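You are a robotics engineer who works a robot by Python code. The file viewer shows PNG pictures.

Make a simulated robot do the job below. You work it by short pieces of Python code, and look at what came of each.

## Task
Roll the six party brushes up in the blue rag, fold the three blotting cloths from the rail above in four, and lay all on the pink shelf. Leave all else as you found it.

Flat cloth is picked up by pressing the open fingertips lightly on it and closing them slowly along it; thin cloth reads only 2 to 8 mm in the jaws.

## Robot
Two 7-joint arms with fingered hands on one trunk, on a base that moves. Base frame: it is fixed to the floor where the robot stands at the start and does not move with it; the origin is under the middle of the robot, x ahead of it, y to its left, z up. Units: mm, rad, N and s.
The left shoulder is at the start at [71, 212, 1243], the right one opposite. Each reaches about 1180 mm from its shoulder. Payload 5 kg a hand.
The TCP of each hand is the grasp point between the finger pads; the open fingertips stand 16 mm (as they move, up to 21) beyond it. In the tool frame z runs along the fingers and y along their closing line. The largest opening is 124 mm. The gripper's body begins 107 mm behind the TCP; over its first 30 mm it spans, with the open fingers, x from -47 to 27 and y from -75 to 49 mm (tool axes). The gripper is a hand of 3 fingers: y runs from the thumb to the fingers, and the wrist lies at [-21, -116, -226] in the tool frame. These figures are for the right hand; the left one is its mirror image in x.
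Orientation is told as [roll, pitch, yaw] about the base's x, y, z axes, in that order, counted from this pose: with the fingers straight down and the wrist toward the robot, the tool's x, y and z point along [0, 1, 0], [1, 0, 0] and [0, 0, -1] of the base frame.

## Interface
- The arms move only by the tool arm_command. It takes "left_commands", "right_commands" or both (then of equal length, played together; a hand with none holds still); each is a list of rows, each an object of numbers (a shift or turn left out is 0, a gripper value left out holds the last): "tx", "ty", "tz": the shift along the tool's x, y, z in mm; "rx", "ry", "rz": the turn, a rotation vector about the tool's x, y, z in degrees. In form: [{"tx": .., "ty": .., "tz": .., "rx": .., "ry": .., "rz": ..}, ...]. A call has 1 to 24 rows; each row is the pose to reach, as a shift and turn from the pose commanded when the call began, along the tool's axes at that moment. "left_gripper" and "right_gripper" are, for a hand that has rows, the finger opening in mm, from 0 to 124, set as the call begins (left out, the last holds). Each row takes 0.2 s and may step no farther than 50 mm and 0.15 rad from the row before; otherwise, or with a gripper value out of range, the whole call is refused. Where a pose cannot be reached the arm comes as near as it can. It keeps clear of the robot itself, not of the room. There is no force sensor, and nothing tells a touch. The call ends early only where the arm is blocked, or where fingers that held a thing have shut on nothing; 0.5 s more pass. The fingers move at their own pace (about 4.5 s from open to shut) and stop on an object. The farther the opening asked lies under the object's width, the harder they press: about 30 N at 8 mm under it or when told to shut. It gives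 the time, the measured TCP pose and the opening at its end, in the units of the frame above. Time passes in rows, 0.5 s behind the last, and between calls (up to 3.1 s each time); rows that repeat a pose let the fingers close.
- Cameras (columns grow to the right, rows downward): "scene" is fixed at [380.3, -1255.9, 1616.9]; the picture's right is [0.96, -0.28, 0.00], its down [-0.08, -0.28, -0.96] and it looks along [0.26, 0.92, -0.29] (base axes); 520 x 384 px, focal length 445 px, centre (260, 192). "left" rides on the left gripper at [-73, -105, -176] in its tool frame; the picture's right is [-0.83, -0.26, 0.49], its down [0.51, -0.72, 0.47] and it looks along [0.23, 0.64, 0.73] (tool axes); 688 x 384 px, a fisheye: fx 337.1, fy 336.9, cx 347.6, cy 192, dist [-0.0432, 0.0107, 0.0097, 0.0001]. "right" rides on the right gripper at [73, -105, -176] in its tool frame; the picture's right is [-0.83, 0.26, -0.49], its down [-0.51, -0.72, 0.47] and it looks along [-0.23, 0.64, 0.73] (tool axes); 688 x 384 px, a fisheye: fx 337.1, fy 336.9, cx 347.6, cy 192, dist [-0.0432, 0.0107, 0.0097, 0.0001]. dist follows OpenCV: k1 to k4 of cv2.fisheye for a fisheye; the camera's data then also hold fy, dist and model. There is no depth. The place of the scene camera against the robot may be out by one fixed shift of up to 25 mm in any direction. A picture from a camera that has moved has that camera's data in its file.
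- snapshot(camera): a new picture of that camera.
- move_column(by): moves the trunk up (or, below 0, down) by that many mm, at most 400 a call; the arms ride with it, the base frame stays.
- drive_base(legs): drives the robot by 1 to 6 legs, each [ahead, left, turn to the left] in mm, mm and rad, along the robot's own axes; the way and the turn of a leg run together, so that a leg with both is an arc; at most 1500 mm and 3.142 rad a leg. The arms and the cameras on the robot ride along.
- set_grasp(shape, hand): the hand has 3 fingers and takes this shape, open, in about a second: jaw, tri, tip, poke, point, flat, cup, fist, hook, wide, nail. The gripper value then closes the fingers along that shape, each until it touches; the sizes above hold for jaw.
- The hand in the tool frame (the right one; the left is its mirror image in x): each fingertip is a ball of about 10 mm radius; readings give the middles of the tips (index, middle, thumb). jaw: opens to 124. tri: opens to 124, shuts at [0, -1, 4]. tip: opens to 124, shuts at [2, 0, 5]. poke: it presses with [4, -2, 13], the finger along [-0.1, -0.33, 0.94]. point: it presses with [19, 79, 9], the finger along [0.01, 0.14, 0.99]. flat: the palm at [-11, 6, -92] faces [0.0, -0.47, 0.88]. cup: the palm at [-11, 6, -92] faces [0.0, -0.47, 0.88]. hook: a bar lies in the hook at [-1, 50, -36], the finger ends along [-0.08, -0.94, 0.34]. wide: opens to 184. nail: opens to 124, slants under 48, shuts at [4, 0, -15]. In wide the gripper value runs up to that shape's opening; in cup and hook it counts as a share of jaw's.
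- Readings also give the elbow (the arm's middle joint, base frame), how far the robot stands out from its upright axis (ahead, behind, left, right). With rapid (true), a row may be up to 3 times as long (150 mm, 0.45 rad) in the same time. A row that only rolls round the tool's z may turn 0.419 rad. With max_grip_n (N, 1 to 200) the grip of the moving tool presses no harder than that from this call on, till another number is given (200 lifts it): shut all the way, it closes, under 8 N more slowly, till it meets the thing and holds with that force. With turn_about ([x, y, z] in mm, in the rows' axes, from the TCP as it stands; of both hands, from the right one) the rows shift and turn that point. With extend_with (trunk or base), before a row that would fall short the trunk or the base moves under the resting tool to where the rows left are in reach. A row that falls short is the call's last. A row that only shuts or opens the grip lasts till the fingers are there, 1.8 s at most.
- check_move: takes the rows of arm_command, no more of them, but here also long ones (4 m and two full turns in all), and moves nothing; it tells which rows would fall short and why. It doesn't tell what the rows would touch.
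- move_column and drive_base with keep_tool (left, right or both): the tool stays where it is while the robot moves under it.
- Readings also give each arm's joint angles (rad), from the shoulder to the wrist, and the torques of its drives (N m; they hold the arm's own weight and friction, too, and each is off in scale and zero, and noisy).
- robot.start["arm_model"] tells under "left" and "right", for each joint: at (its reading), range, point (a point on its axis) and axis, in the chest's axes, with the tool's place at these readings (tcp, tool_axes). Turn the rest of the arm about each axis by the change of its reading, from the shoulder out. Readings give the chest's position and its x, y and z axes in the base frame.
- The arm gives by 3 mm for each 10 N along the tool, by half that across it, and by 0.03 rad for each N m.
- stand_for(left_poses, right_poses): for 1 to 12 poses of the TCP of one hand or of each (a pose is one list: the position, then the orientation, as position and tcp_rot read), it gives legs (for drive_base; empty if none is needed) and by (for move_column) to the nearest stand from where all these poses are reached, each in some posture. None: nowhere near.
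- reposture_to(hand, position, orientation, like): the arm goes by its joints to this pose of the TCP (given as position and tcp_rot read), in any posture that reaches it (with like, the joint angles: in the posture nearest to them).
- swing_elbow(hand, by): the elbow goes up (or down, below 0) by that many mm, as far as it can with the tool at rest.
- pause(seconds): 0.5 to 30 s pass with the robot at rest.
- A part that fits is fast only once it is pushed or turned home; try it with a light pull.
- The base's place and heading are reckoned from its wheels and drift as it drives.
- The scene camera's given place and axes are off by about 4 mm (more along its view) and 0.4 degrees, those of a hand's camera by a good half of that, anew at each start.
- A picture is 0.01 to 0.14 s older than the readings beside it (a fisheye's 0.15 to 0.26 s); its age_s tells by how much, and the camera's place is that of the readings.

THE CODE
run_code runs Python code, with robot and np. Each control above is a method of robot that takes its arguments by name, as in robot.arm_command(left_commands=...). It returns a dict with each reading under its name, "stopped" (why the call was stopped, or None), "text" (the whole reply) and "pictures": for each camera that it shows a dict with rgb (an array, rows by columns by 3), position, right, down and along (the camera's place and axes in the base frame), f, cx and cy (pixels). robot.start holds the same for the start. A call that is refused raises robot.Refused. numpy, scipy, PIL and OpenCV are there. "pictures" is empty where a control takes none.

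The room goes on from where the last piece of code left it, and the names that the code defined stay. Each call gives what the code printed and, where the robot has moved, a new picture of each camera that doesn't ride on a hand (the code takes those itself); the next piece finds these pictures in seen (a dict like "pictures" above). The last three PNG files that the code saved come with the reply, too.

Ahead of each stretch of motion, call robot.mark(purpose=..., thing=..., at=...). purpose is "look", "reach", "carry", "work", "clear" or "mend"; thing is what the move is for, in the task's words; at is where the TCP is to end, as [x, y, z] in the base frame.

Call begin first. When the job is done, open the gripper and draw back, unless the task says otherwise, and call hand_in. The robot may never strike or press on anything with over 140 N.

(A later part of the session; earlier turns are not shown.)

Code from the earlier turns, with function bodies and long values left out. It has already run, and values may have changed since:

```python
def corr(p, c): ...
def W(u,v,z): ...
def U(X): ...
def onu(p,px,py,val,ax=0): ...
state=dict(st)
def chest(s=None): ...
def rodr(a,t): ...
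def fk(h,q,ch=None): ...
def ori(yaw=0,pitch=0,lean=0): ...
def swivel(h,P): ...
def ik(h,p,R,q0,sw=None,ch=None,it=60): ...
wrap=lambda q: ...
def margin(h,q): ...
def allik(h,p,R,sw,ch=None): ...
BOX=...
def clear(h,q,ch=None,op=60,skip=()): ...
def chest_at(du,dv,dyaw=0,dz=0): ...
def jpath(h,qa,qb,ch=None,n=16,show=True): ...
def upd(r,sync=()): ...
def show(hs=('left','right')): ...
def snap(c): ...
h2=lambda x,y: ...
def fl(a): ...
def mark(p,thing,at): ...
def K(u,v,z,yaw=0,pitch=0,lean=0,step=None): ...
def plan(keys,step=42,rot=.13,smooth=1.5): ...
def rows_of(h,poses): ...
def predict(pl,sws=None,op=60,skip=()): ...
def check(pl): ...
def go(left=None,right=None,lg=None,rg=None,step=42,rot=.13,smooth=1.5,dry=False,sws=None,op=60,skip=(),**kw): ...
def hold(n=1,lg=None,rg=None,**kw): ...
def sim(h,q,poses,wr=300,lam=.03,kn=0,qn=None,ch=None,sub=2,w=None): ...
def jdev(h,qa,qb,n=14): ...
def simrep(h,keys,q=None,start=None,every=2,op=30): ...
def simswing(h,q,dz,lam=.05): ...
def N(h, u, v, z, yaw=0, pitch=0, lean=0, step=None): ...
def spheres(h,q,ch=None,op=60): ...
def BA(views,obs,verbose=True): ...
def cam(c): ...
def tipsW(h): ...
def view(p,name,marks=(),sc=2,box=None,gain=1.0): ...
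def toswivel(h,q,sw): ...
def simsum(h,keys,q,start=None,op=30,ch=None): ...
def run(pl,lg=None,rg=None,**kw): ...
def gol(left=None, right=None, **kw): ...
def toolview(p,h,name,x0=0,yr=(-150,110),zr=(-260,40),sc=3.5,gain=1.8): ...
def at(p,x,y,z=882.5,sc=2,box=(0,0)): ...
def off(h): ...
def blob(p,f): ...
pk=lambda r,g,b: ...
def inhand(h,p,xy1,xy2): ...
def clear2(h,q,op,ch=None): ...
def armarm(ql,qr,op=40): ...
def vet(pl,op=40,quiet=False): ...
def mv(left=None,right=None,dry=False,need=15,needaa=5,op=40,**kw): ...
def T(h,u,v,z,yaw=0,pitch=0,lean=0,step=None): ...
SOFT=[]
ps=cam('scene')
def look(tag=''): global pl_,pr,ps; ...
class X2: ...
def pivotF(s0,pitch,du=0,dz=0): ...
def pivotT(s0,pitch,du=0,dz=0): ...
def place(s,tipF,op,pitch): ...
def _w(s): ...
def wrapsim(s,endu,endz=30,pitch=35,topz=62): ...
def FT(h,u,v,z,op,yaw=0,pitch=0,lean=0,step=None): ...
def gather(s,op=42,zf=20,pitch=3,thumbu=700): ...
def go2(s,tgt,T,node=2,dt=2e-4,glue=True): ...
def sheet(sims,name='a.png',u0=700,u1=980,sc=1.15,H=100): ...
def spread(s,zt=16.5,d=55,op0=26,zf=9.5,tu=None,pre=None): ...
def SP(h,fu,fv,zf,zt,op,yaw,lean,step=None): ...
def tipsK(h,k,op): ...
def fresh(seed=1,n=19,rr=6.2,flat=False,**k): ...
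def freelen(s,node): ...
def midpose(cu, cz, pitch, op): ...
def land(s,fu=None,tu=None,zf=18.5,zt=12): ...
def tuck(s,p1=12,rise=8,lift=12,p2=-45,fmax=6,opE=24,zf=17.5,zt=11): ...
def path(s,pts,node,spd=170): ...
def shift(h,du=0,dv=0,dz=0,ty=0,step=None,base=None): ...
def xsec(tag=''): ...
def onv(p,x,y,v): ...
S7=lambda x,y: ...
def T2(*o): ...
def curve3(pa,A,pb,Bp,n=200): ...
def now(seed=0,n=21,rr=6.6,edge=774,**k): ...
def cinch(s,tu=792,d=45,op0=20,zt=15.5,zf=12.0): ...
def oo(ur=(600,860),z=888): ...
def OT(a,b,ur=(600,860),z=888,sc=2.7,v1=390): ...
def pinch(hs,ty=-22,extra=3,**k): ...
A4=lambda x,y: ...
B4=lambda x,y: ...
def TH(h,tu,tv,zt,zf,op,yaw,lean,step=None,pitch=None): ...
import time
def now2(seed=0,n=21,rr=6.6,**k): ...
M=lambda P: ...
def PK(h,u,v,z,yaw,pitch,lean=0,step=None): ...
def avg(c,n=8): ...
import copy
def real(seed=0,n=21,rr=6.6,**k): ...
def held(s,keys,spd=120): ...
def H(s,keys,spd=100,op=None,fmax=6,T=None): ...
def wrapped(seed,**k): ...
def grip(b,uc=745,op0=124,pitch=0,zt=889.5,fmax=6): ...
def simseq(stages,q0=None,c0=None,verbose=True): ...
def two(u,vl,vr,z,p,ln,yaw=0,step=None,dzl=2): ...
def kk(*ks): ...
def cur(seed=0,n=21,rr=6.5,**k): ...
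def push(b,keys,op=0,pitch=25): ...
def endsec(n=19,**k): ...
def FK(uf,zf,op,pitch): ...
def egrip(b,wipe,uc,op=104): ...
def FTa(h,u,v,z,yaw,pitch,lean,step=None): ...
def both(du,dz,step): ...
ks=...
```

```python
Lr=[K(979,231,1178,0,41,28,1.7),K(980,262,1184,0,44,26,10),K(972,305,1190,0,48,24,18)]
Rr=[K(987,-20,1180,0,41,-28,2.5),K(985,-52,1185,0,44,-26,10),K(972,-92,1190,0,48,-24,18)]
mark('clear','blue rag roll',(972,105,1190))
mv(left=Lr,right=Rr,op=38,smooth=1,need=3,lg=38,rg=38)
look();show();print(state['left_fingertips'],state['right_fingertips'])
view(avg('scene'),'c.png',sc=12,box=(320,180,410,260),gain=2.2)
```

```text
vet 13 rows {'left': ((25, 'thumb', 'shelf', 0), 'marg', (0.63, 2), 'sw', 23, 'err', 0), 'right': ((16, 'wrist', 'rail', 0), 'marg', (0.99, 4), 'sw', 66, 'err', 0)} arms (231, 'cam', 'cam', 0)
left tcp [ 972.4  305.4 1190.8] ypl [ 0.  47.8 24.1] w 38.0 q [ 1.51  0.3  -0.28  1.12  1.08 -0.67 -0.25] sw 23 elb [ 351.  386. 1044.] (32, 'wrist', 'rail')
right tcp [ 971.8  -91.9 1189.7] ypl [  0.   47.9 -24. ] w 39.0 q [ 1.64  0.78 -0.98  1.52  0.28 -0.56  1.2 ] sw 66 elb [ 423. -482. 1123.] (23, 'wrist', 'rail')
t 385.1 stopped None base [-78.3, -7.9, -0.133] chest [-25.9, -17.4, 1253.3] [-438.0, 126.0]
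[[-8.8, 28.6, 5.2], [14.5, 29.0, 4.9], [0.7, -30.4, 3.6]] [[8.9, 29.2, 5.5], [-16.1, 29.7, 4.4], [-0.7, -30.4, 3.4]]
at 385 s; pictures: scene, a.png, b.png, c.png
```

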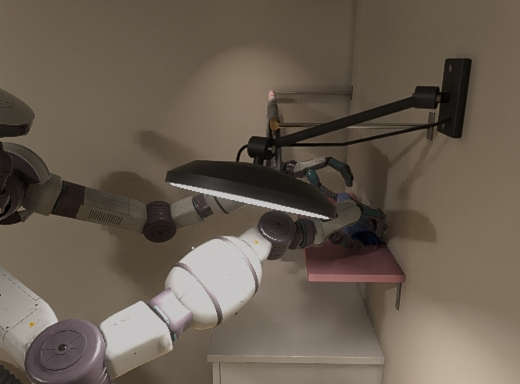

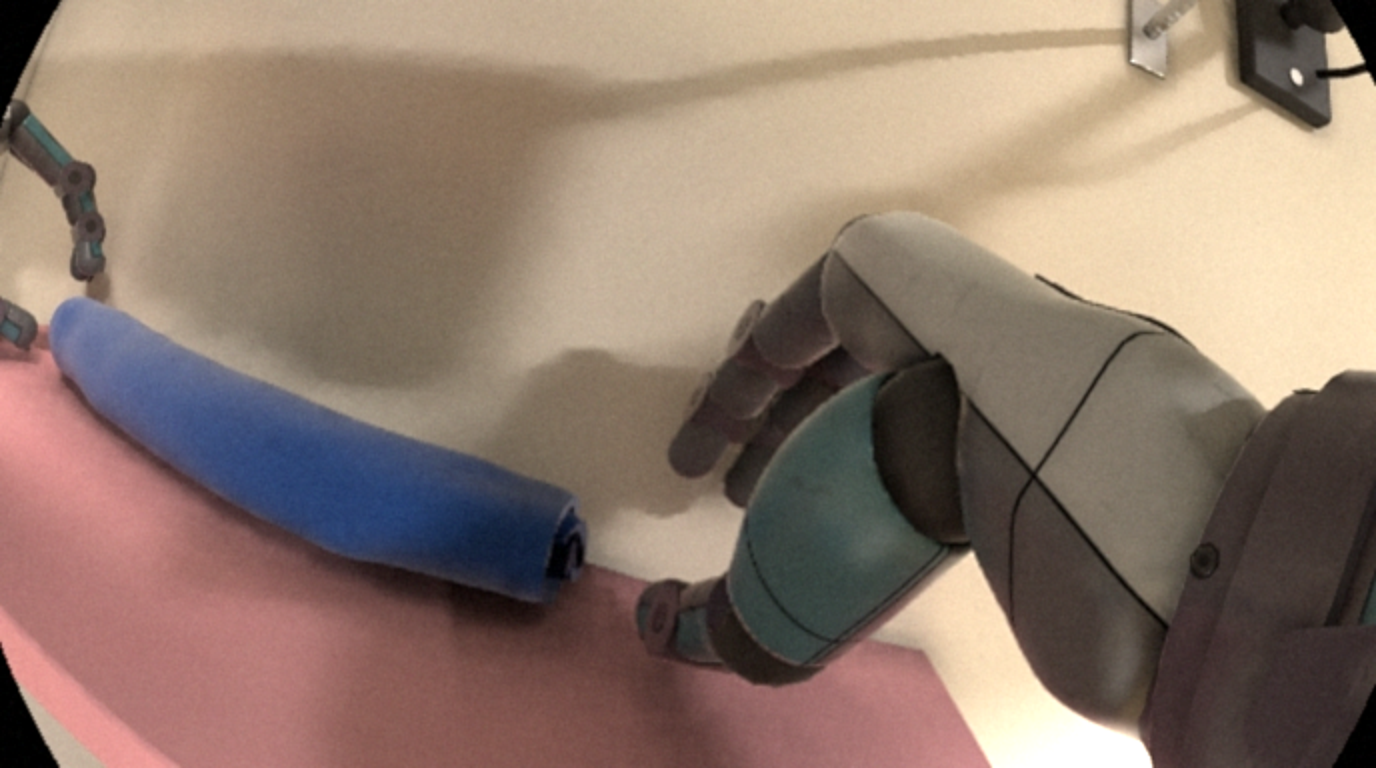

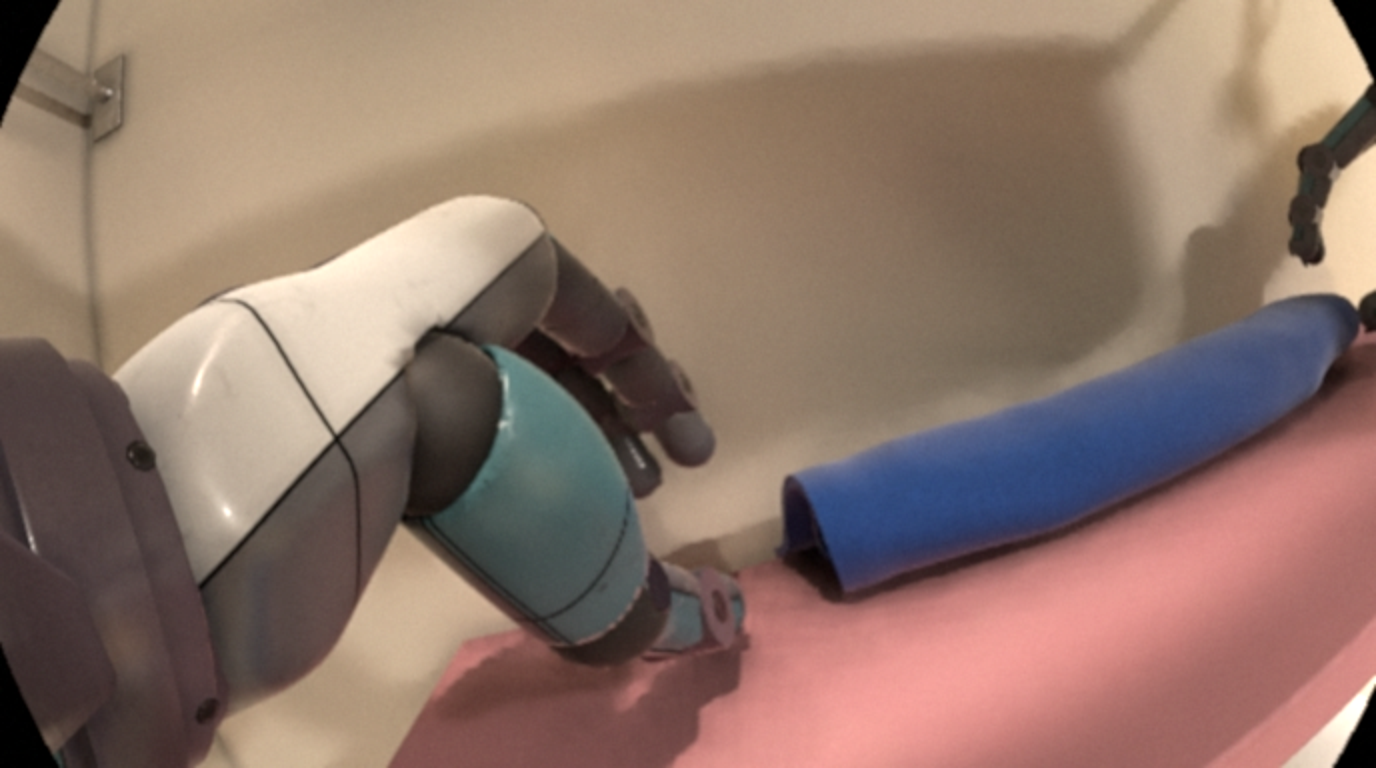

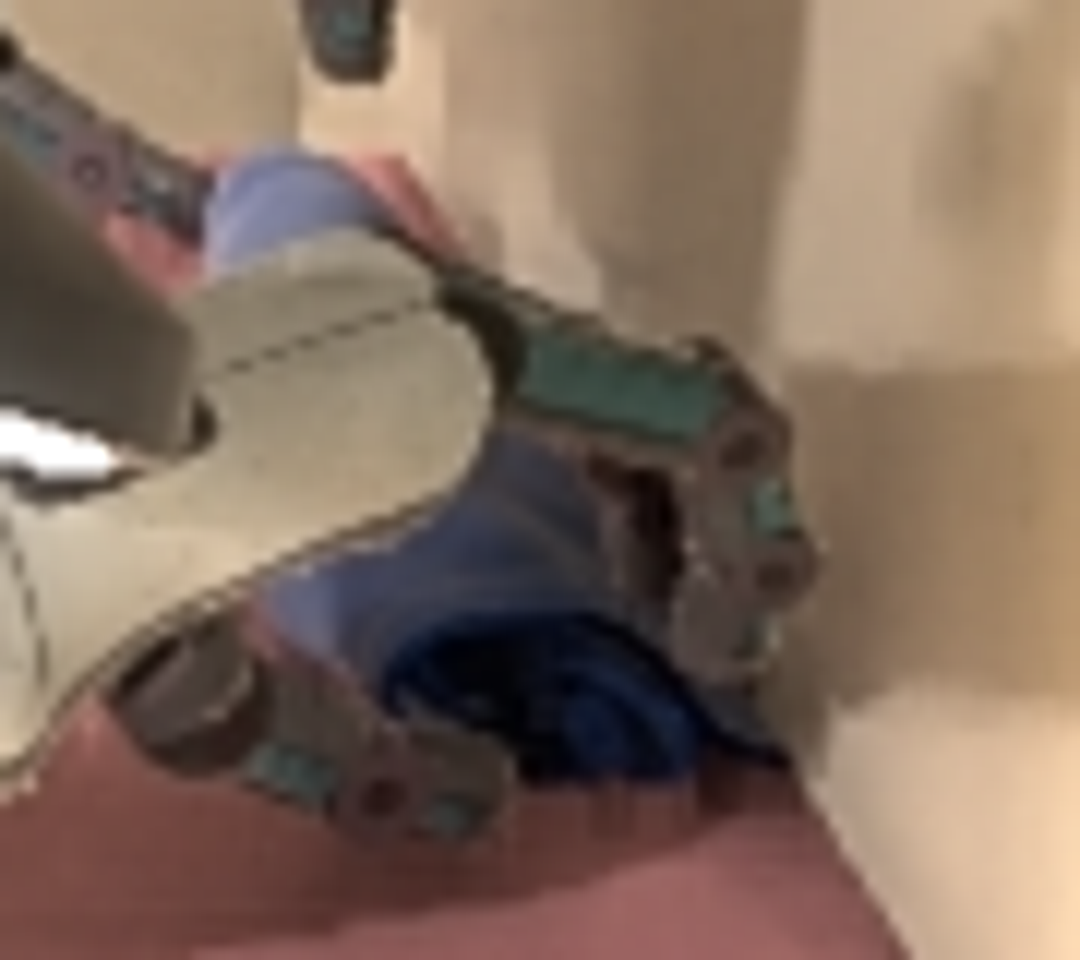

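```python
pr=avg('right');pl_=avg('left')
def gview(p,name,box,sc,g=.55,gain=1.5):
    q=dict(p);q['rgb']=255*(np.clip(p['rgb']*gain/255.,0,1))**g;view(q,name,sc=sc,box=box)
gview(pr,'a.png',(230,225,320,315),10);gview(pl_,'b.png',(370,220,460,310),10);gview(avg('scene',14),'c.png',(345,222,392,252),24,gain=2)
print([at(pr,x,y,1150) for x,y in[(545,600),(440,572),(340,552),(200,485),(95,410)]])
print([at(pl_,x,y,1150) for x,y in[(845,592),(960,555),(1060,525),(1200,455),(1320,395),(780,553)]])
```

```text
[array([ 972.4,  -48.6, 1150. ]), array([ 962.2,  -12.1, 1150. ]), array([ 943.8,   19. , 1150. ]), array([ 937.9,   87.6, 1150. ]), array([ 945.5,  182.5, 1150. ])]
[array([ 968.8,  261.4, 1150. ]), array([ 963.7,  219.2, 1150. ]), array([ 952.8,  182.2, 1150. ]), array([ 951.7,  103.2, 1150. ]), array([ 940.9,   13.3, 1150. ]), array([1032.8,  270.3, 1150. ])]
at 385 s; pictures: a.png, b.png, c.png
```

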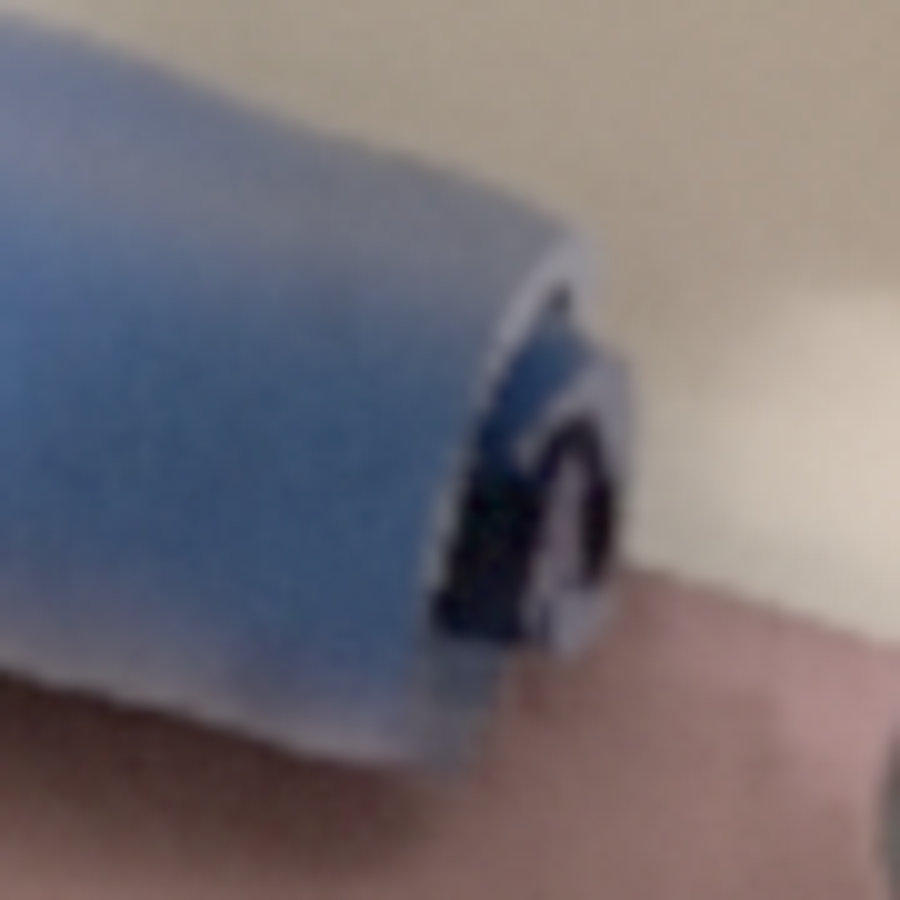

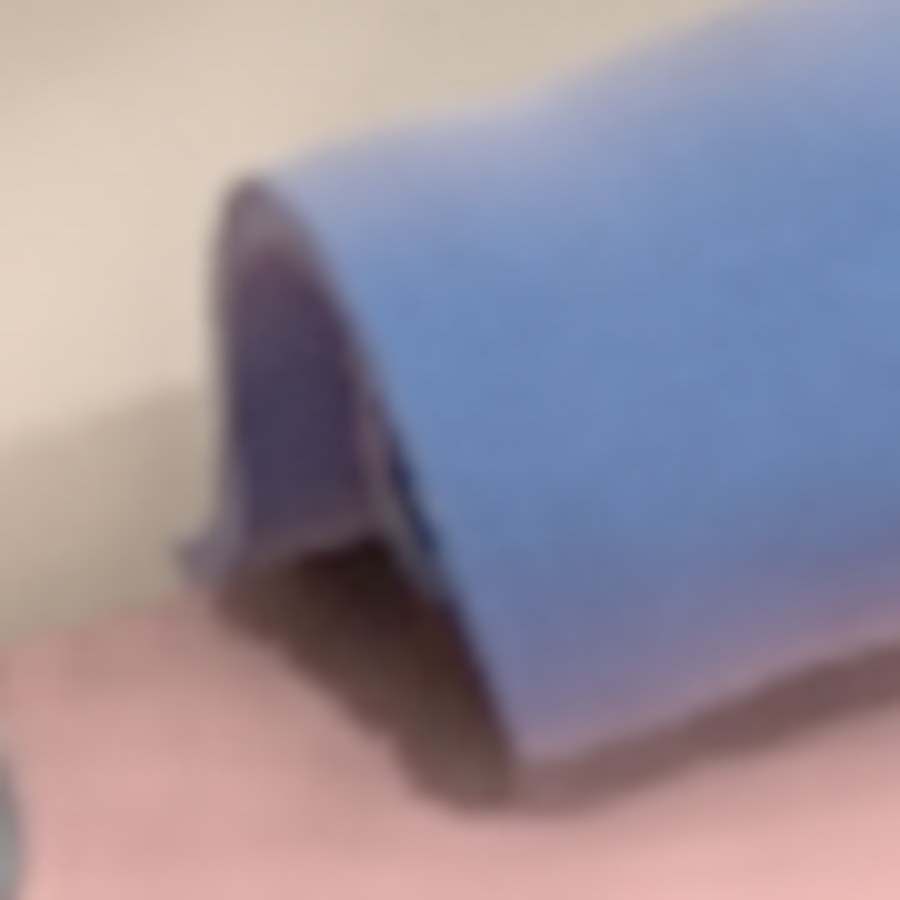

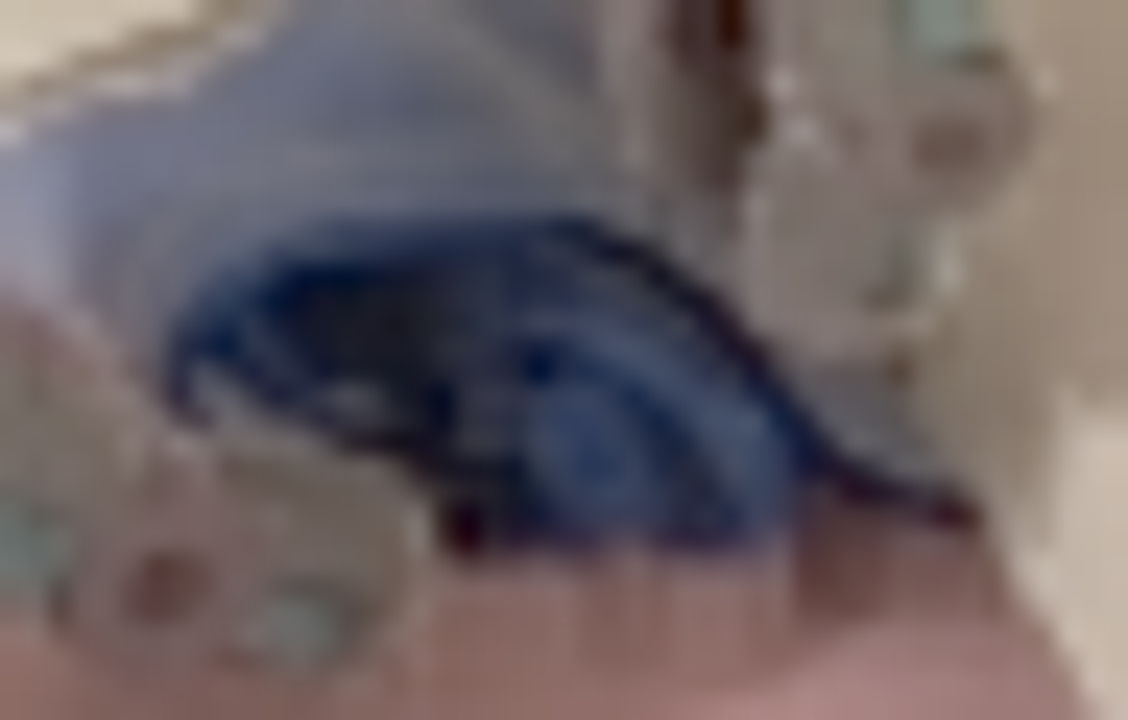

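```python
class XW(X2):
    def fpos(s):
        p=s.pose[:2]+[0,s.fz];a=np.radians(s.pose[2]);z=np.array([np.sin(a),-np.cos(a)])
        return np.array([p,p-z*70,[1046.,-20],[1046.,150]]),np.array([0,0.])
def shelfstate(seed,n=19,pile=0,**k):
    s=XW(n=n,seed=seed,rr=6.5,**k);rc=1.85
    pts=np.array([(1032,4),(1020,17),(1005,33),(985,42),(962,39),(949,29),(945,16),(949,6),(959,rc),(1000,rc),(1009,6),(1011,14),(1002,28),(985,37),(965,34),(953,25),(950.5,17)],float)
    cs=np.r_[0,np.cumsum(np.linalg.norm(np.diff(pts,axis=0),axis=1))];t=np.linspace(0,cs[-1],n)
    s.x[:n]=np.c_[np.interp(t,cs,pts[:,0]),np.interp(t,cs,pts[:,1])];s.l0[:]=300/(n-1)
    ru=np.array([960,973.2,986.4,999.6,966.6,979.8]);s.x[n:n+6]=np.c_[ru,2*rc+6.5+np.array([0,0,0,0,11.4,11.4])];s.gp=None;s.Ltot=cs[-1]
    s.pose=np.array([800,100.,45]);s.setf();s.go(s.pose,.7);return s
t0=time.time();SS=[shelfstate(0,19,Lg=24),shelfstate(1,16,Lg=29,muct=.6)];print(SS[0].Ltot)
def pushw(b,keys):
    s=copy.deepcopy(b);s.shots=[];s.shot('0');s.pose=np.array([keys[0][0]-20,keys[0][1],45.]);s.setf();s.fz=0
    for k in keys: s.go((k[0],k[1],45),max(.15,np.linalg.norm(np.array(k)-s.pose[:2])/80))
    s.shot('p');s.go((s.pose[0]-50,s.pose[1]+10,45),.6);s.go(s.pose,.5);s.shot('r');return s
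S=[]
for b in SS: S+=[pushw(b,[(920,12),(958,12)]),pushw(b,[(920,12),(972,12)]),pushw(b,[(920,14),(950,16),(975,28)]),pushw(b,[(920,26),(950,24),(968,13)])]
print(time.time()-t0);sheet(S,u0=905,u1=1045,sc=1.22,H=100)
```

```text
274.99092554409253
23.133506536483765
at 385 s; pictures: a.png
```

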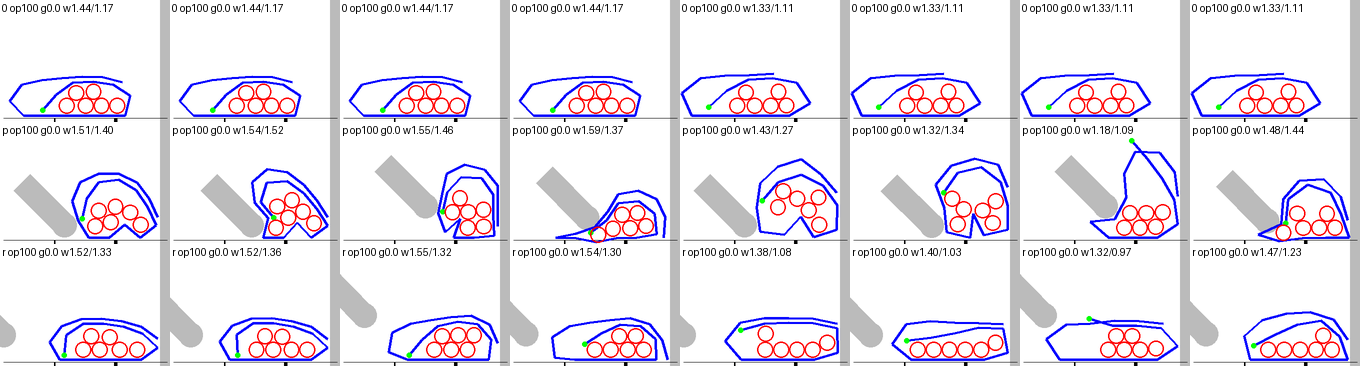

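```python
Lr=[K(900,300,1195,0,50,22,30),K(760,280,1200,0,52,18,42),K(660,262,1225,0,55,12,35)]
Rr=[K(900,-85,1195,0,50,-22,30),K(760,-45,1200,0,52,-18,42),K(660,0,1225,0,55,-12,35)]
mark('clear','blue rag roll',(660,131,1225))
mv(left=Lr,right=Rr,op=45,smooth=1.2,need=3,lg=46,rg=46)
pr=avg('right',4);pl_=avg('left',4);view(pr,'a.png',gain=1.4);view(pl_,'b.png',gain=1.4);show()
gview(avg('scene',14),'c.png',(325,190,400,255),15,gain=1.8)
```

```text
vet 11 rows {'left': ((13, 'palm', 'rail', 5), 'marg', (0.3, 4), 'sw', 24, 'err', 0), 'right': ((13, 'palm', 'rail', 5), 'marg', (0.15, 4), 'sw', 65, 'err', 0)} arms (136, 'cam', 'cam', 10)
left tcp [ 660.6  262.7 1224.6] ypl [-0.  55.  12.1] w 44.5 q [ 1.01  0.43 -0.1   2.22  0.5  -1.01  0.32] sw 24 elb [183. 425. 890.] (62, 'elbow', 'leftwall')
right tcp [ 660.2   -0.4 1224.8] ypl [ -0.2  54.9 -11.9] w 45.3 q [ 1.52  0.75 -0.97  2.37 -0.12 -1.47  1.27] sw 65 elb [ 412. -474. 1077.] (70, 'knuckle', 'rail')
t 387.9 stopped None base [-78.3, -7.9, -0.133] chest [-25.6, -17.4, 1252.9] [-438.0, 126.0]
at 388 s; pictures: scene, a.png, b.png, c.png
```

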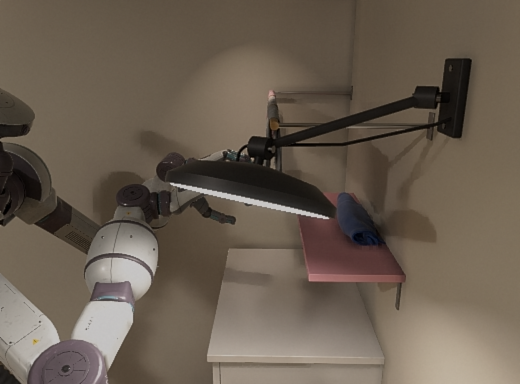

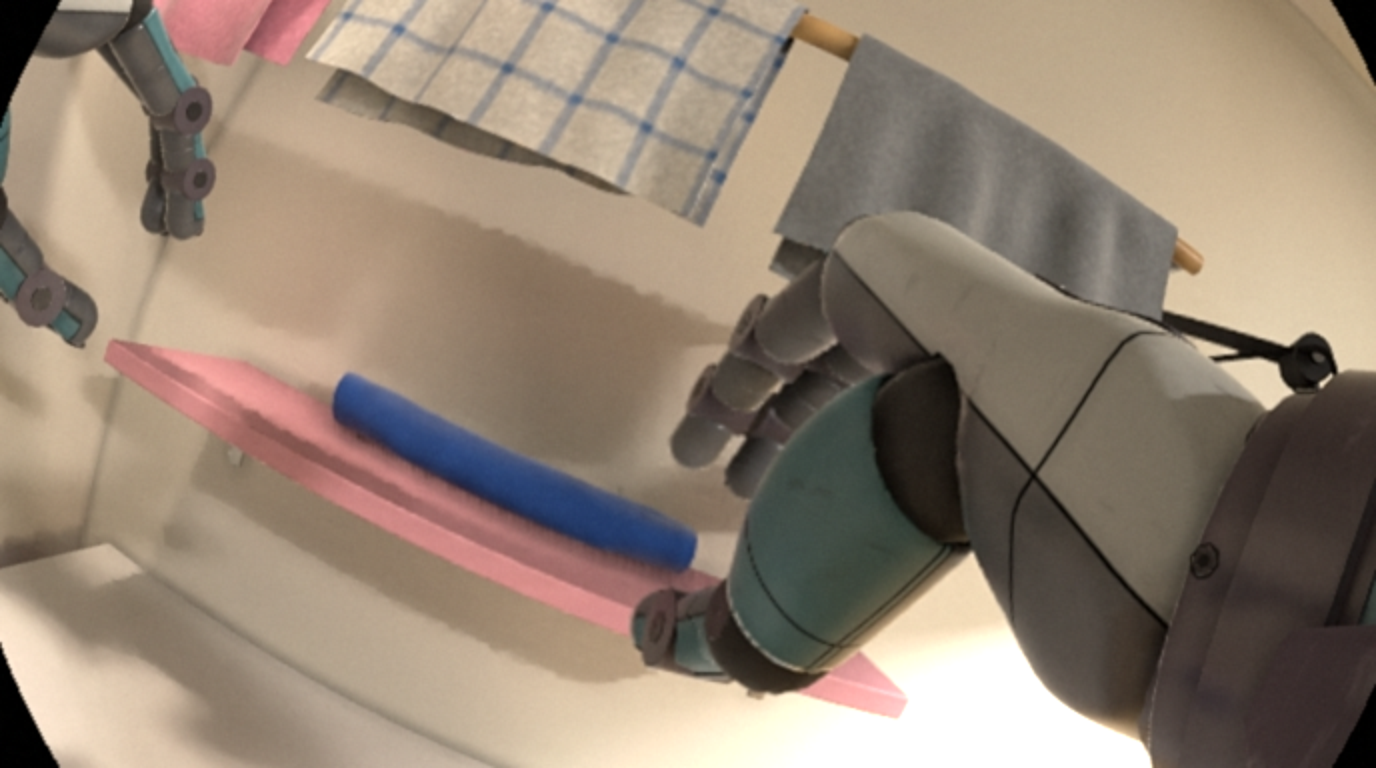

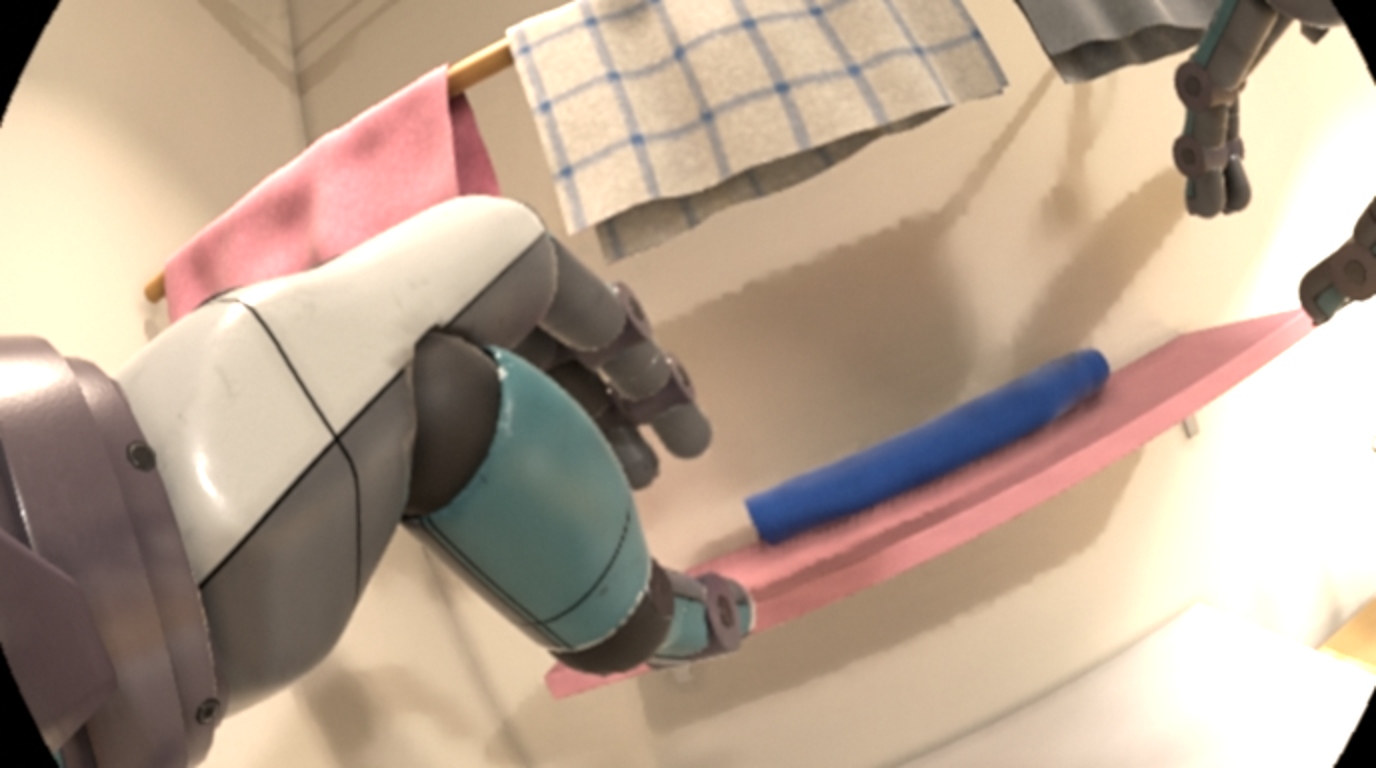

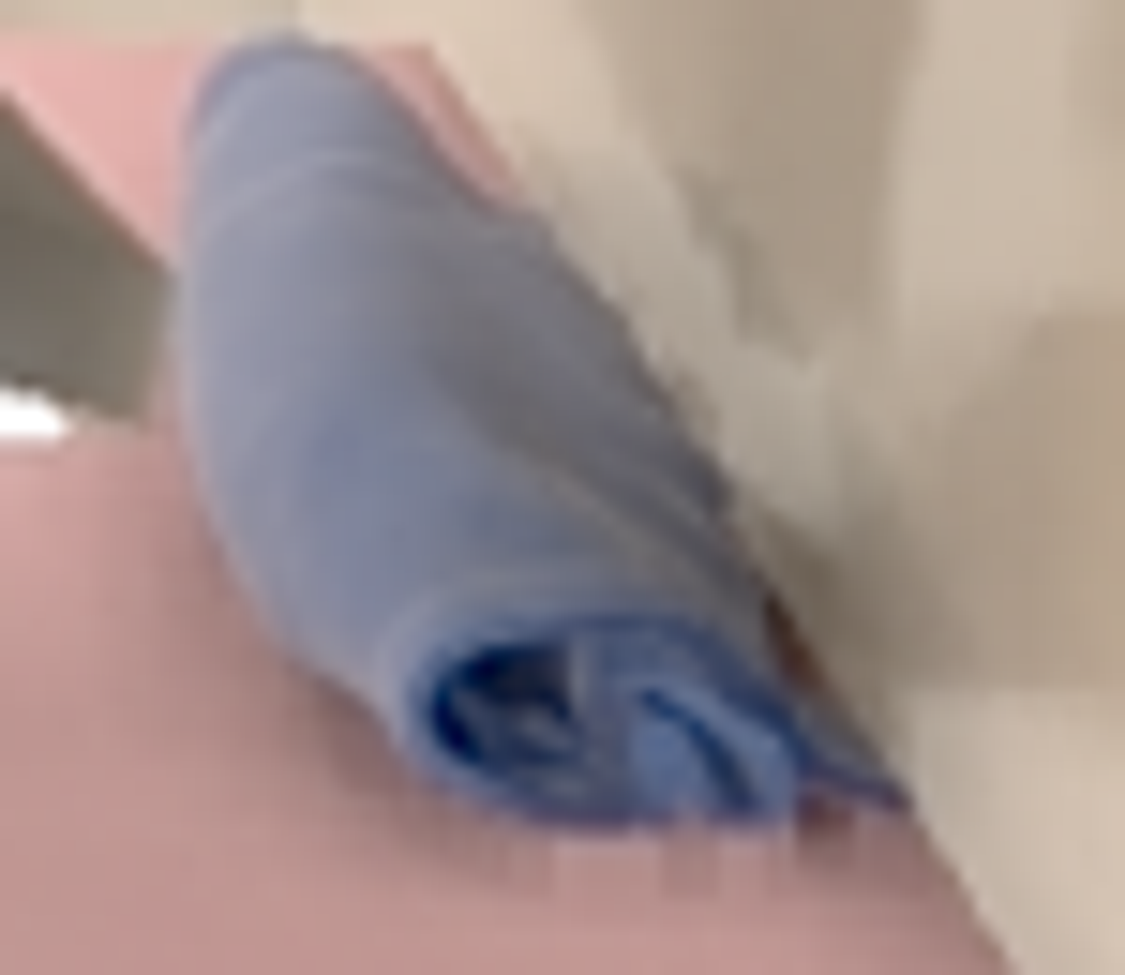

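```python
def TT(a,b): 
    X,e=T2((pr,*h2(*a)),(pl_,*h2(*b)));return X,np.round(e,1)
for nm,a,b in [('ch FL',(305,55),(572,233)),('ch BL',(317,98),(607,260)),('ch BR',(703,226),(1005,90)),('ch FR',(690,220),(955,103)),('gr FL',(775,231),(1050,55)),('gr BL',(770,266),(1065,82)),
   ('dot',(509,69),(709,118)),('dot',(576,99),(783,88)),('dot',(646,128),(854,71)),('dot',(611,37),(749,24)),('shelfL',(107,357),(555,696)),('rollL',(340,420),(768,542))]:
    print(nm,*TT(a,b))
view(pr,'a.png',sc=5,box=(140,0,420,150),gain=1.4);view(pl_,'b.png',sc=4,box=(200,0,545,150),gain=1.2)
PR0,PL0=pr,pl_
```

```text
ch FL [ 735.  274. 1354.] [1.5 1.5]
ch BL [ 757.  266. 1340.] [2.7 2.7]
ch BR [ 755.   38. 1349.] [1.4 1.4]
ch FR [ 801.   47. 1365.] [3. 3.]
gr FL [ 742.    7. 1357.] [0.8 0.8]
gr BL [ 750.    2. 1342.] [0.6 0.6]
dot [ 805.  187. 1412.] [2.3 2.3]
dot [ 805.  139. 1410.] [4.5 4.5]
dot [ 807.   93. 1409.] [2.8 2.8]
dot [ 800.  139. 1458.] [5.4 5.4]
shelfL [ 843.  420. 1125.] [1. 1.]
rollL [ 989.  262. 1147.] [2.2 2.2]
at 388 s; pictures: a.png, b.png
```

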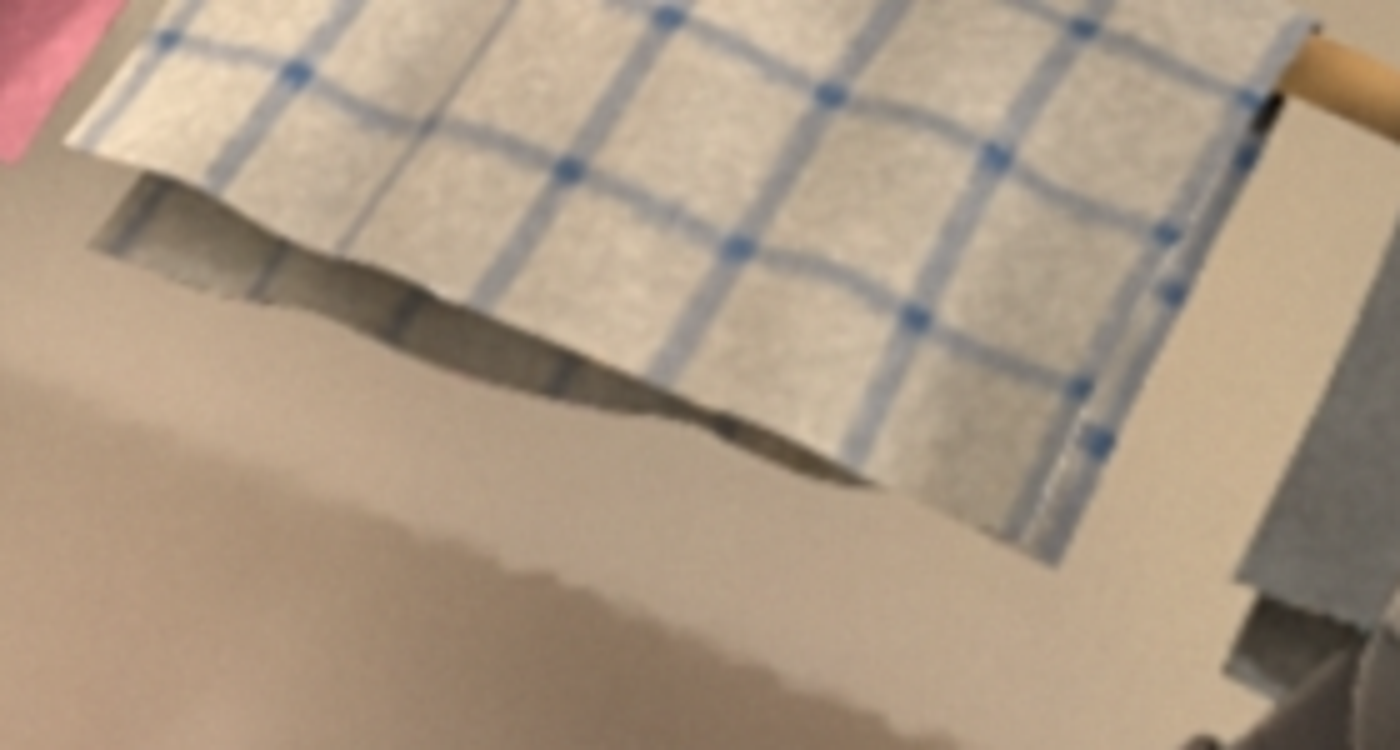

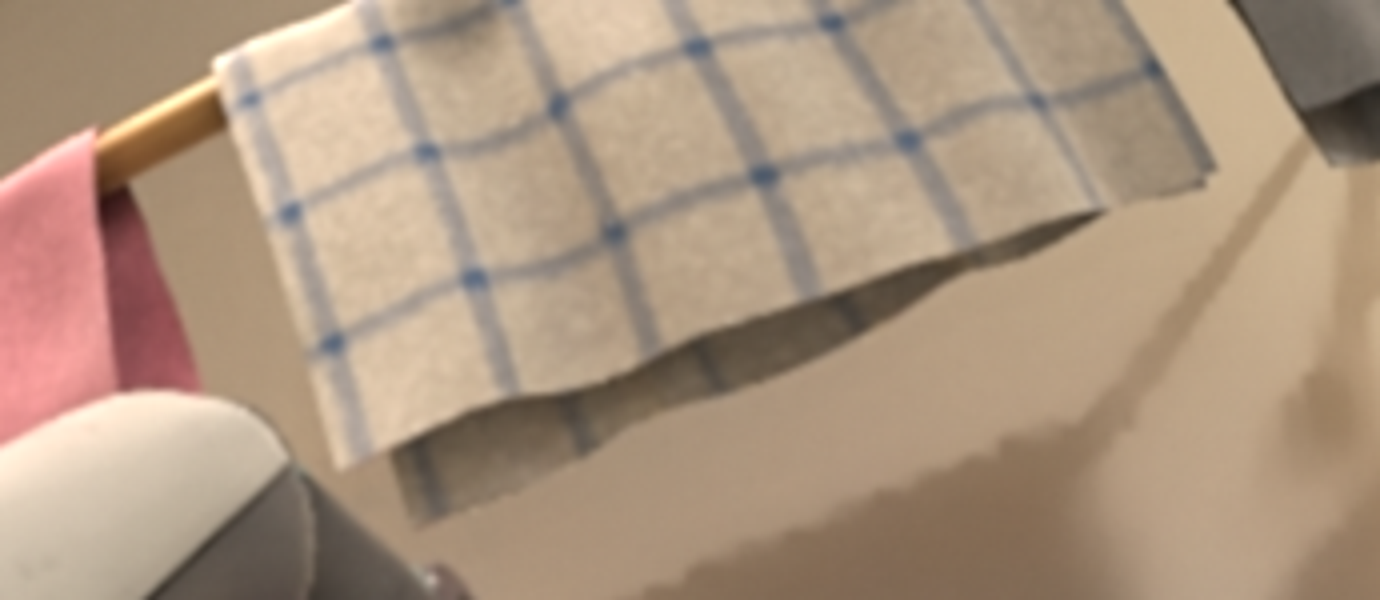

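```python
r5=lambda x,y:(140+x/5-.5,y/5-.5);l4=lambda x,y:(200+x/4-.5,y/4-.5)
for nm,a,b in [('d',(168,38),(331,345)),('d',(297,73),(474,279)),('d',(428,127),(615,232)),('d',(568,171),(764,176)),('d',(738,248),(907,140)),('d',(916,318),(1037,100)),('d',(1079,387),(1152,68)),('d2',(667,17),(698,46)),('d2',(831,96),(832,22)),
  ('FL',(63,143),(338,470)),('BL',(85,245),(413,530)),('FR',(1030,553),(1216,170)),('BR',(1056,569),(1205,186)),('gFL',(1233,578),(1303,112)),('gBL',(1222,671),(1331,165))]:
    X,e=T2((pr,*r5(*a)),(pl_,*l4(*b)));print(nm,X,np.round(e,1))
for u in (742,747,752):
    print(u,'R top/bot',onu(pr,*r5(1350,44),u),onu(pr,*r5(1325,111),u),'L',onu(pl_,*l4(165,101),u),onu(pl_,*l4(180,150),u),'edges',onu(pr,*r5(1300,45),u),onu(pl_,*l4(220,90),u),onu(pl_,*l4(97,160),u),onu(pr,*h2(858,48),u),onu(pr,*h2(1175,245),u),onu(pl_,*h2(168,280),u))
pa=avg('scene',8);view(pa,'c.png',sc=16,box=(255,80,300,150),gain=2.2,marks=[(747,-264,1477),(747,580,1477)])
```

```text
d [ 738.  267. 1385.] [1.9 1.9]
d [ 738.  230. 1385.] [2. 2.]
d [ 740.  194. 1383.] [2.1 2.1]
d [ 733.  157. 1380.] [1.7 1.7]
d [ 737.  119. 1378.] [1.7 1.7]
d [ 737.   82. 1378.] [1.6 1.6]
d [ 734.   48. 1376.] [1.4 1.4]
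d2 [ 730.  156. 1419.] [2. 2.]
d2 [ 739.  119. 1419.] [1.8 1.8]
FL [ 738.  276. 1354.] [2.1 2.1]
BL [ 756.  268. 1339.] [2. 2.]
FR [ 741.   44. 1345.] [2.3 2.3]
BR [ 759.   39. 1349.] [1.4 1.4]
gFL [ 740.    8. 1355.] [0.7 0.7]
gBL [ 750.    2. 1341.] [1.2 1.2]
742 R top/bot [ 742.    29.3 1482.2] [ 742.    28.1 1462.1] L [ 742.   286.1 1483.5] [ 742.   286.6 1464.9] edges [ 742.    38.8 1476. ] [ 742.   270.9 1477.8] [ 742.   309.4 1475.9] [ 742.     3.9 1474. ] [ 742.  -229.7 1477. ] [ 742.   544.6 1470.6]
747 R top/bot [ 747.    29.2 1486.1] [ 747.    28.  1465.6] L [ 747.   287.1 1487.6] [ 747.   287.6 1468.7] edges [ 747.    38.9 1479.8] [ 747.   271.6 1481.8] [ 747.   310.8 1479.9] [ 747.     3.4 1477.8] [ 747.  -234.1 1480.8] [ 747.   549.9 1474.4]
752 R top/bot [ 752.    29.1 1490. ] [ 752.    27.9 1469.2] L [ 752.   288.1 1491.6] [ 752.   288.6 1472.4] edges [ 752.    39.  1483.6] [ 752.   272.3 1485.8] [ 752.   312.2 1483.8] [ 752.     2.9 1481.6] [ 752.  -238.6 1484.6] [ 752.   555.3 1478.2]
at 388 s; pictures: c.png
```

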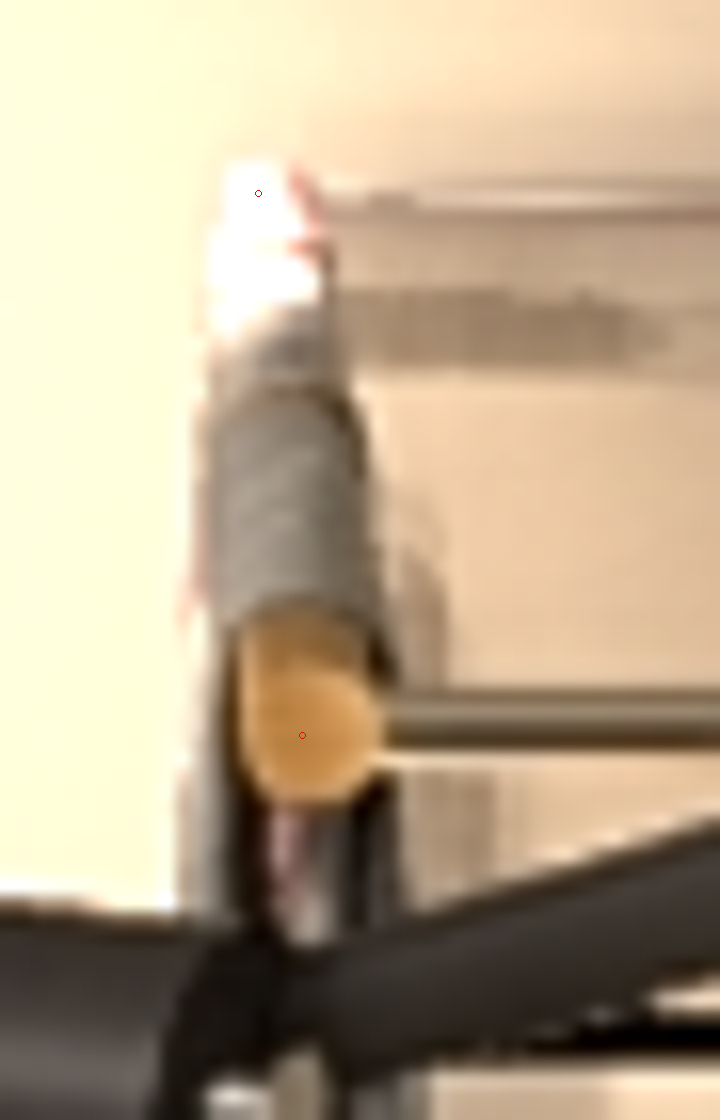

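```python
BOX['rail']=([738,-266,1467],[758,586,1488])
BOX['c_grey']=([725,-236,1335],[772,8,1490]);BOX['c_chk']=([725,38,1335],[772,277,1490]);BOX['c_pink']=([725,305,1335],[772,556,1490])
SOFT[:]=['rail','c_grey','c_chk','c_pink']
for nm,vl,vr in (('chk',225,85),('grey',-45,-185),('pink',500,360)):
  for p in (5,20,35):
    for dz in (0,120):
      print(nm,p,dz)
      simseq([(kk(two(640,(vl+262)/2,vr/2,1380,50,10,8,dzl=0),two(680,vl,vr,1520,(p+40)/2,9,8,dzl=0),two(745,vl,vr,1535,p,9,8,dzl=0),two(748,vl,vr,1492,p,9,8,dzl=0),two(700,vl,vr,1650,p+25,9,8,dzl=0)),40,(0,0,dz))])
```

```text
chk 5 0
   left 22 (28, 'elbow', 'leftwall', 5) marg (0.12, 6) sw 25 err 0 [ 2.23  0.31 -0.37  1.32  0.86 -1.7   0.31]
   right 22 (-2, 'elbow', 'lamp', 10) marg (0.12, 6) sw 56 err 0 [ 2.38  0.27 -0.74  1.41  0.74 -1.75  0.79]
   arms (29, 'cam', 'cam')
chk 5 120
   left 22 (21, 'elbow', 'leftwall', 7) marg (0.16, 6) sw 27 err 0 [ 1.98  0.38 -0.35  1.6   0.86 -1.67  0.38]
   right 22 (-11, 'elbow', 'lamp', 12) marg (0.15, 4) sw 57 err 0 [ 2.18  0.36 -0.77  1.68  0.7  -1.75  0.91]
   arms (29, 'cam', 'cam')
chk 20 0
   left 21 (28, 'elbow', 'leftwall', 5) marg (0.28, 6) sw 23 err 0 [ 2.09  0.34 -0.31  1.54  0.79 -1.51  0.33]
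   right 21 (-4, 'elbow', 'lamp', 16) marg (0.15, 4) sw 58 err 0 [ 2.29  0.33 -0.76  1.62  0.58 -1.61  0.84]
   arms (41, 'cam', 'cam')
chk 20 120
   left 21 (23, 'elbow', 'leftwall', 7) marg (0.29, 4) sw 25 err 0 [ 1.84  0.4  -0.29  1.78  0.77 -1.46  0.37]
   right 21 (-9, 'elbow', 'lamp', 12) marg (0.15, 4) sw 60 err 0 [ 2.1   0.42 -0.8   1.85  0.5  -1.6   0.95]
   arms (41, 'cam', 'cam')
chk 35 0
   left 21 (29, 'elbow', 'leftwall', 5) marg (0.3, 4) sw 21 err 0 [ 1.94  0.34 -0.25  1.7   0.7  -1.28  0.31]
   right 21 (-1, 'elbow', 'lamp', 19) marg (0.15, 4) sw 60 err 0 [ 2.2   0.39 -0.79  1.77  0.37 -1.44  0.89]
   arms (49, 'cam', 'cam')
chk 35 120
   left 21 (25, 'elbow', 'leftwall', 6) marg (0.29, 4) sw 23 err 0 [ 1.69  0.39 -0.23  1.9   0.66 -1.21  0.34]
   right 21 (-3, 'elbow', 'lamp', 12) marg (0.15, 4) sw 62 err 0 [ 2.02  0.47 -0.84  1.98  0.25 -1.44  1.  ]
   arms (49, 'cam', 'cam')
grey 5 0
   left 26 (65, 'elbow', 'leftwall', 0) marg (0.11, 6) sw 34 err 0 [ 2.26 -0.09 -0.4   1.31  0.55 -1.74  0.51]
   right 26 (29, 'fore', 'lamp', 18) marg (0.12, 4) sw 43 err 0 [ 2.37  0.72 -0.7   1.53  1.04 -1.69  0.61]
   arms (29, 'cam', 'cam')
grey 5 120
   left 26 (86, 'elbow', 'leftwall', 0) marg (0.07, 6) sw 28 err 0 [ 1.99 -0.11 -0.39  1.59  0.43 -1.79  0.51]
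   right 26 (55, 'fore', 'lamp', 19) marg (0.07, 4) sw 52 err 0 [ 2.18  0.89 -0.75  1.8   1.08 -1.56  0.75]
   arms (29, 'cam', 'cam')
grey 20 0
   left 25 (65, 'elbow', 'leftwall', 0) marg (0.21, 6) sw 34 err 0 [ 2.13 -0.06 -0.43  1.53  0.44 -1.58  0.53]
   right 25 (15, 'fore', 'lamp', 18) marg (0.12, 4) sw 44 err 0 [ 2.25  0.8  -0.65  1.73  0.92 -1.48  0.65]
   arms (41, 'cam', 'cam')
grey 20 120
   left 25 (86, 'elbow', 'leftwall', 0) marg (0.21, 6) sw 28 err 0 [ 1.87 -0.08 -0.42  1.77  0.31 -1.6   0.5 ]
   right 25 (47, 'fore', 'lamp', 18) marg (0.07, 4) sw 55 err 0 [ 2.07  0.98 -0.71  1.97  0.9  -1.34  0.81]
   arms (41, 'cam', 'cam')
grey 35 0
   left 25 (65, 'elbow', 'leftwall', 0) marg (0.27, 4) sw 34 err 0 [ 2.01 -0.03 -0.45  1.69  0.29 -1.37  0.54]
   right 25 (18, 'fore', 'lamp', 18) marg (0.12, 4) sw 46 err 0 [ 2.11  0.87 -0.6   1.89  0.75 -1.25  0.72]
   arms (49, 'cam', 'cam')
grey 35 120
   left 25 (79, 'palm', 'c_grey', 18) marg (0.23, 4) sw 28 err 0 [ 1.74 -0.06 -0.45  1.89  0.17 -1.35  0.49]
   right 25 (50, 'fore', 'lamp', 18) marg (0.07, 4) sw 58 err 0 [ 1.93  1.06 -0.68  2.1   0.65 -1.11  0.92]
   arms (49, 'cam', 'cam')
pink 5 0
   left 27 (-57, 'elbow', 'leftwall', 11) marg (0.25, 6) sw 15 err 0 [ 2.34  0.56 -0.37  0.91  1.06 -1.59 -0.11]
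   right 27 (32, 'elbow', 'lamp', 10) marg (0.04, 2) sw 62 err 0 [ 2.5  -0.25 -0.76  0.82  0.49 -1.55  0.82]
   arms (29, 'cam', 'cam')
pink 5 120
   left 27 (-68, 'elbow', 'leftwall', 9) marg (0.3, 6) sw 24 err 0 [ 2.04  0.7  -0.36  1.25  1.18 -1.52 -0.  ]
   right 27 (14, 'elbow', 'lamp', 10) marg (0.16, 2) sw 57 err 0 [ 2.24 -0.18 -0.79  1.18  0.37 -1.65  0.92]
   arms (29, 'cam', 'cam')
pink 20 0
   left 26 (-58, 'elbow', 'leftwall', 12) marg (0.3, 4) sw 13 err 0 [ 2.14  0.61 -0.24  1.17  1.1  -1.4  -0.08]
   right 26 (33, 'elbow', 'lamp', 10) marg (0.16, 4) sw 65 err 0 [ 2.38 -0.16 -0.84  1.11  0.32 -1.48  0.91]
   arms (41, 'cam', 'cam')
pink 20 120
   left 26 (-71, 'fore', 'leftwall', 15) marg (0.33, 4) sw 23 err 0 [ 1.86  0.74 -0.23  1.43  1.19 -1.28 -0.01]
   right 26 (15, 'elbow', 'lamp', 10) marg (0.18, 4) sw 61 err 0 [ 2.16 -0.11 -0.88  1.37  0.19 -1.55  0.98]
   arms (41, 'cam', 'cam')
pink 35 0
   left 26 (-59, 'fore', 'leftwall', 15) marg (0.3, 4) sw 10 err 0 [ 1.96  0.62 -0.11  1.35  1.11 -1.18 -0.11]
   right 26 (33, 'elbow', 'lamp', 10) marg (0.16, 4) sw 69 err 0 [ 2.3  -0.1  -0.93  1.29  0.11 -1.37  1.01]
   arms (49, 'cam', 'cam')
pink 35 120
   left 26 (-73, 'fore', 'leftwall', 15) marg (0.33, 4) sw 21 err 0 [ 1.68  0.73 -0.1   1.56  1.2  -1.02 -0.06]
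   right 26 (16, 'elbow', 'lamp', 10) marg (0.18, 4) sw 65 err 0 [ 2.1  -0.05 -0.98  1.5  -0.03 -1.43  1.07]
   arms (49, 'cam', 'cam')
at 388 s; pictures: none, as the robot has not moved
```

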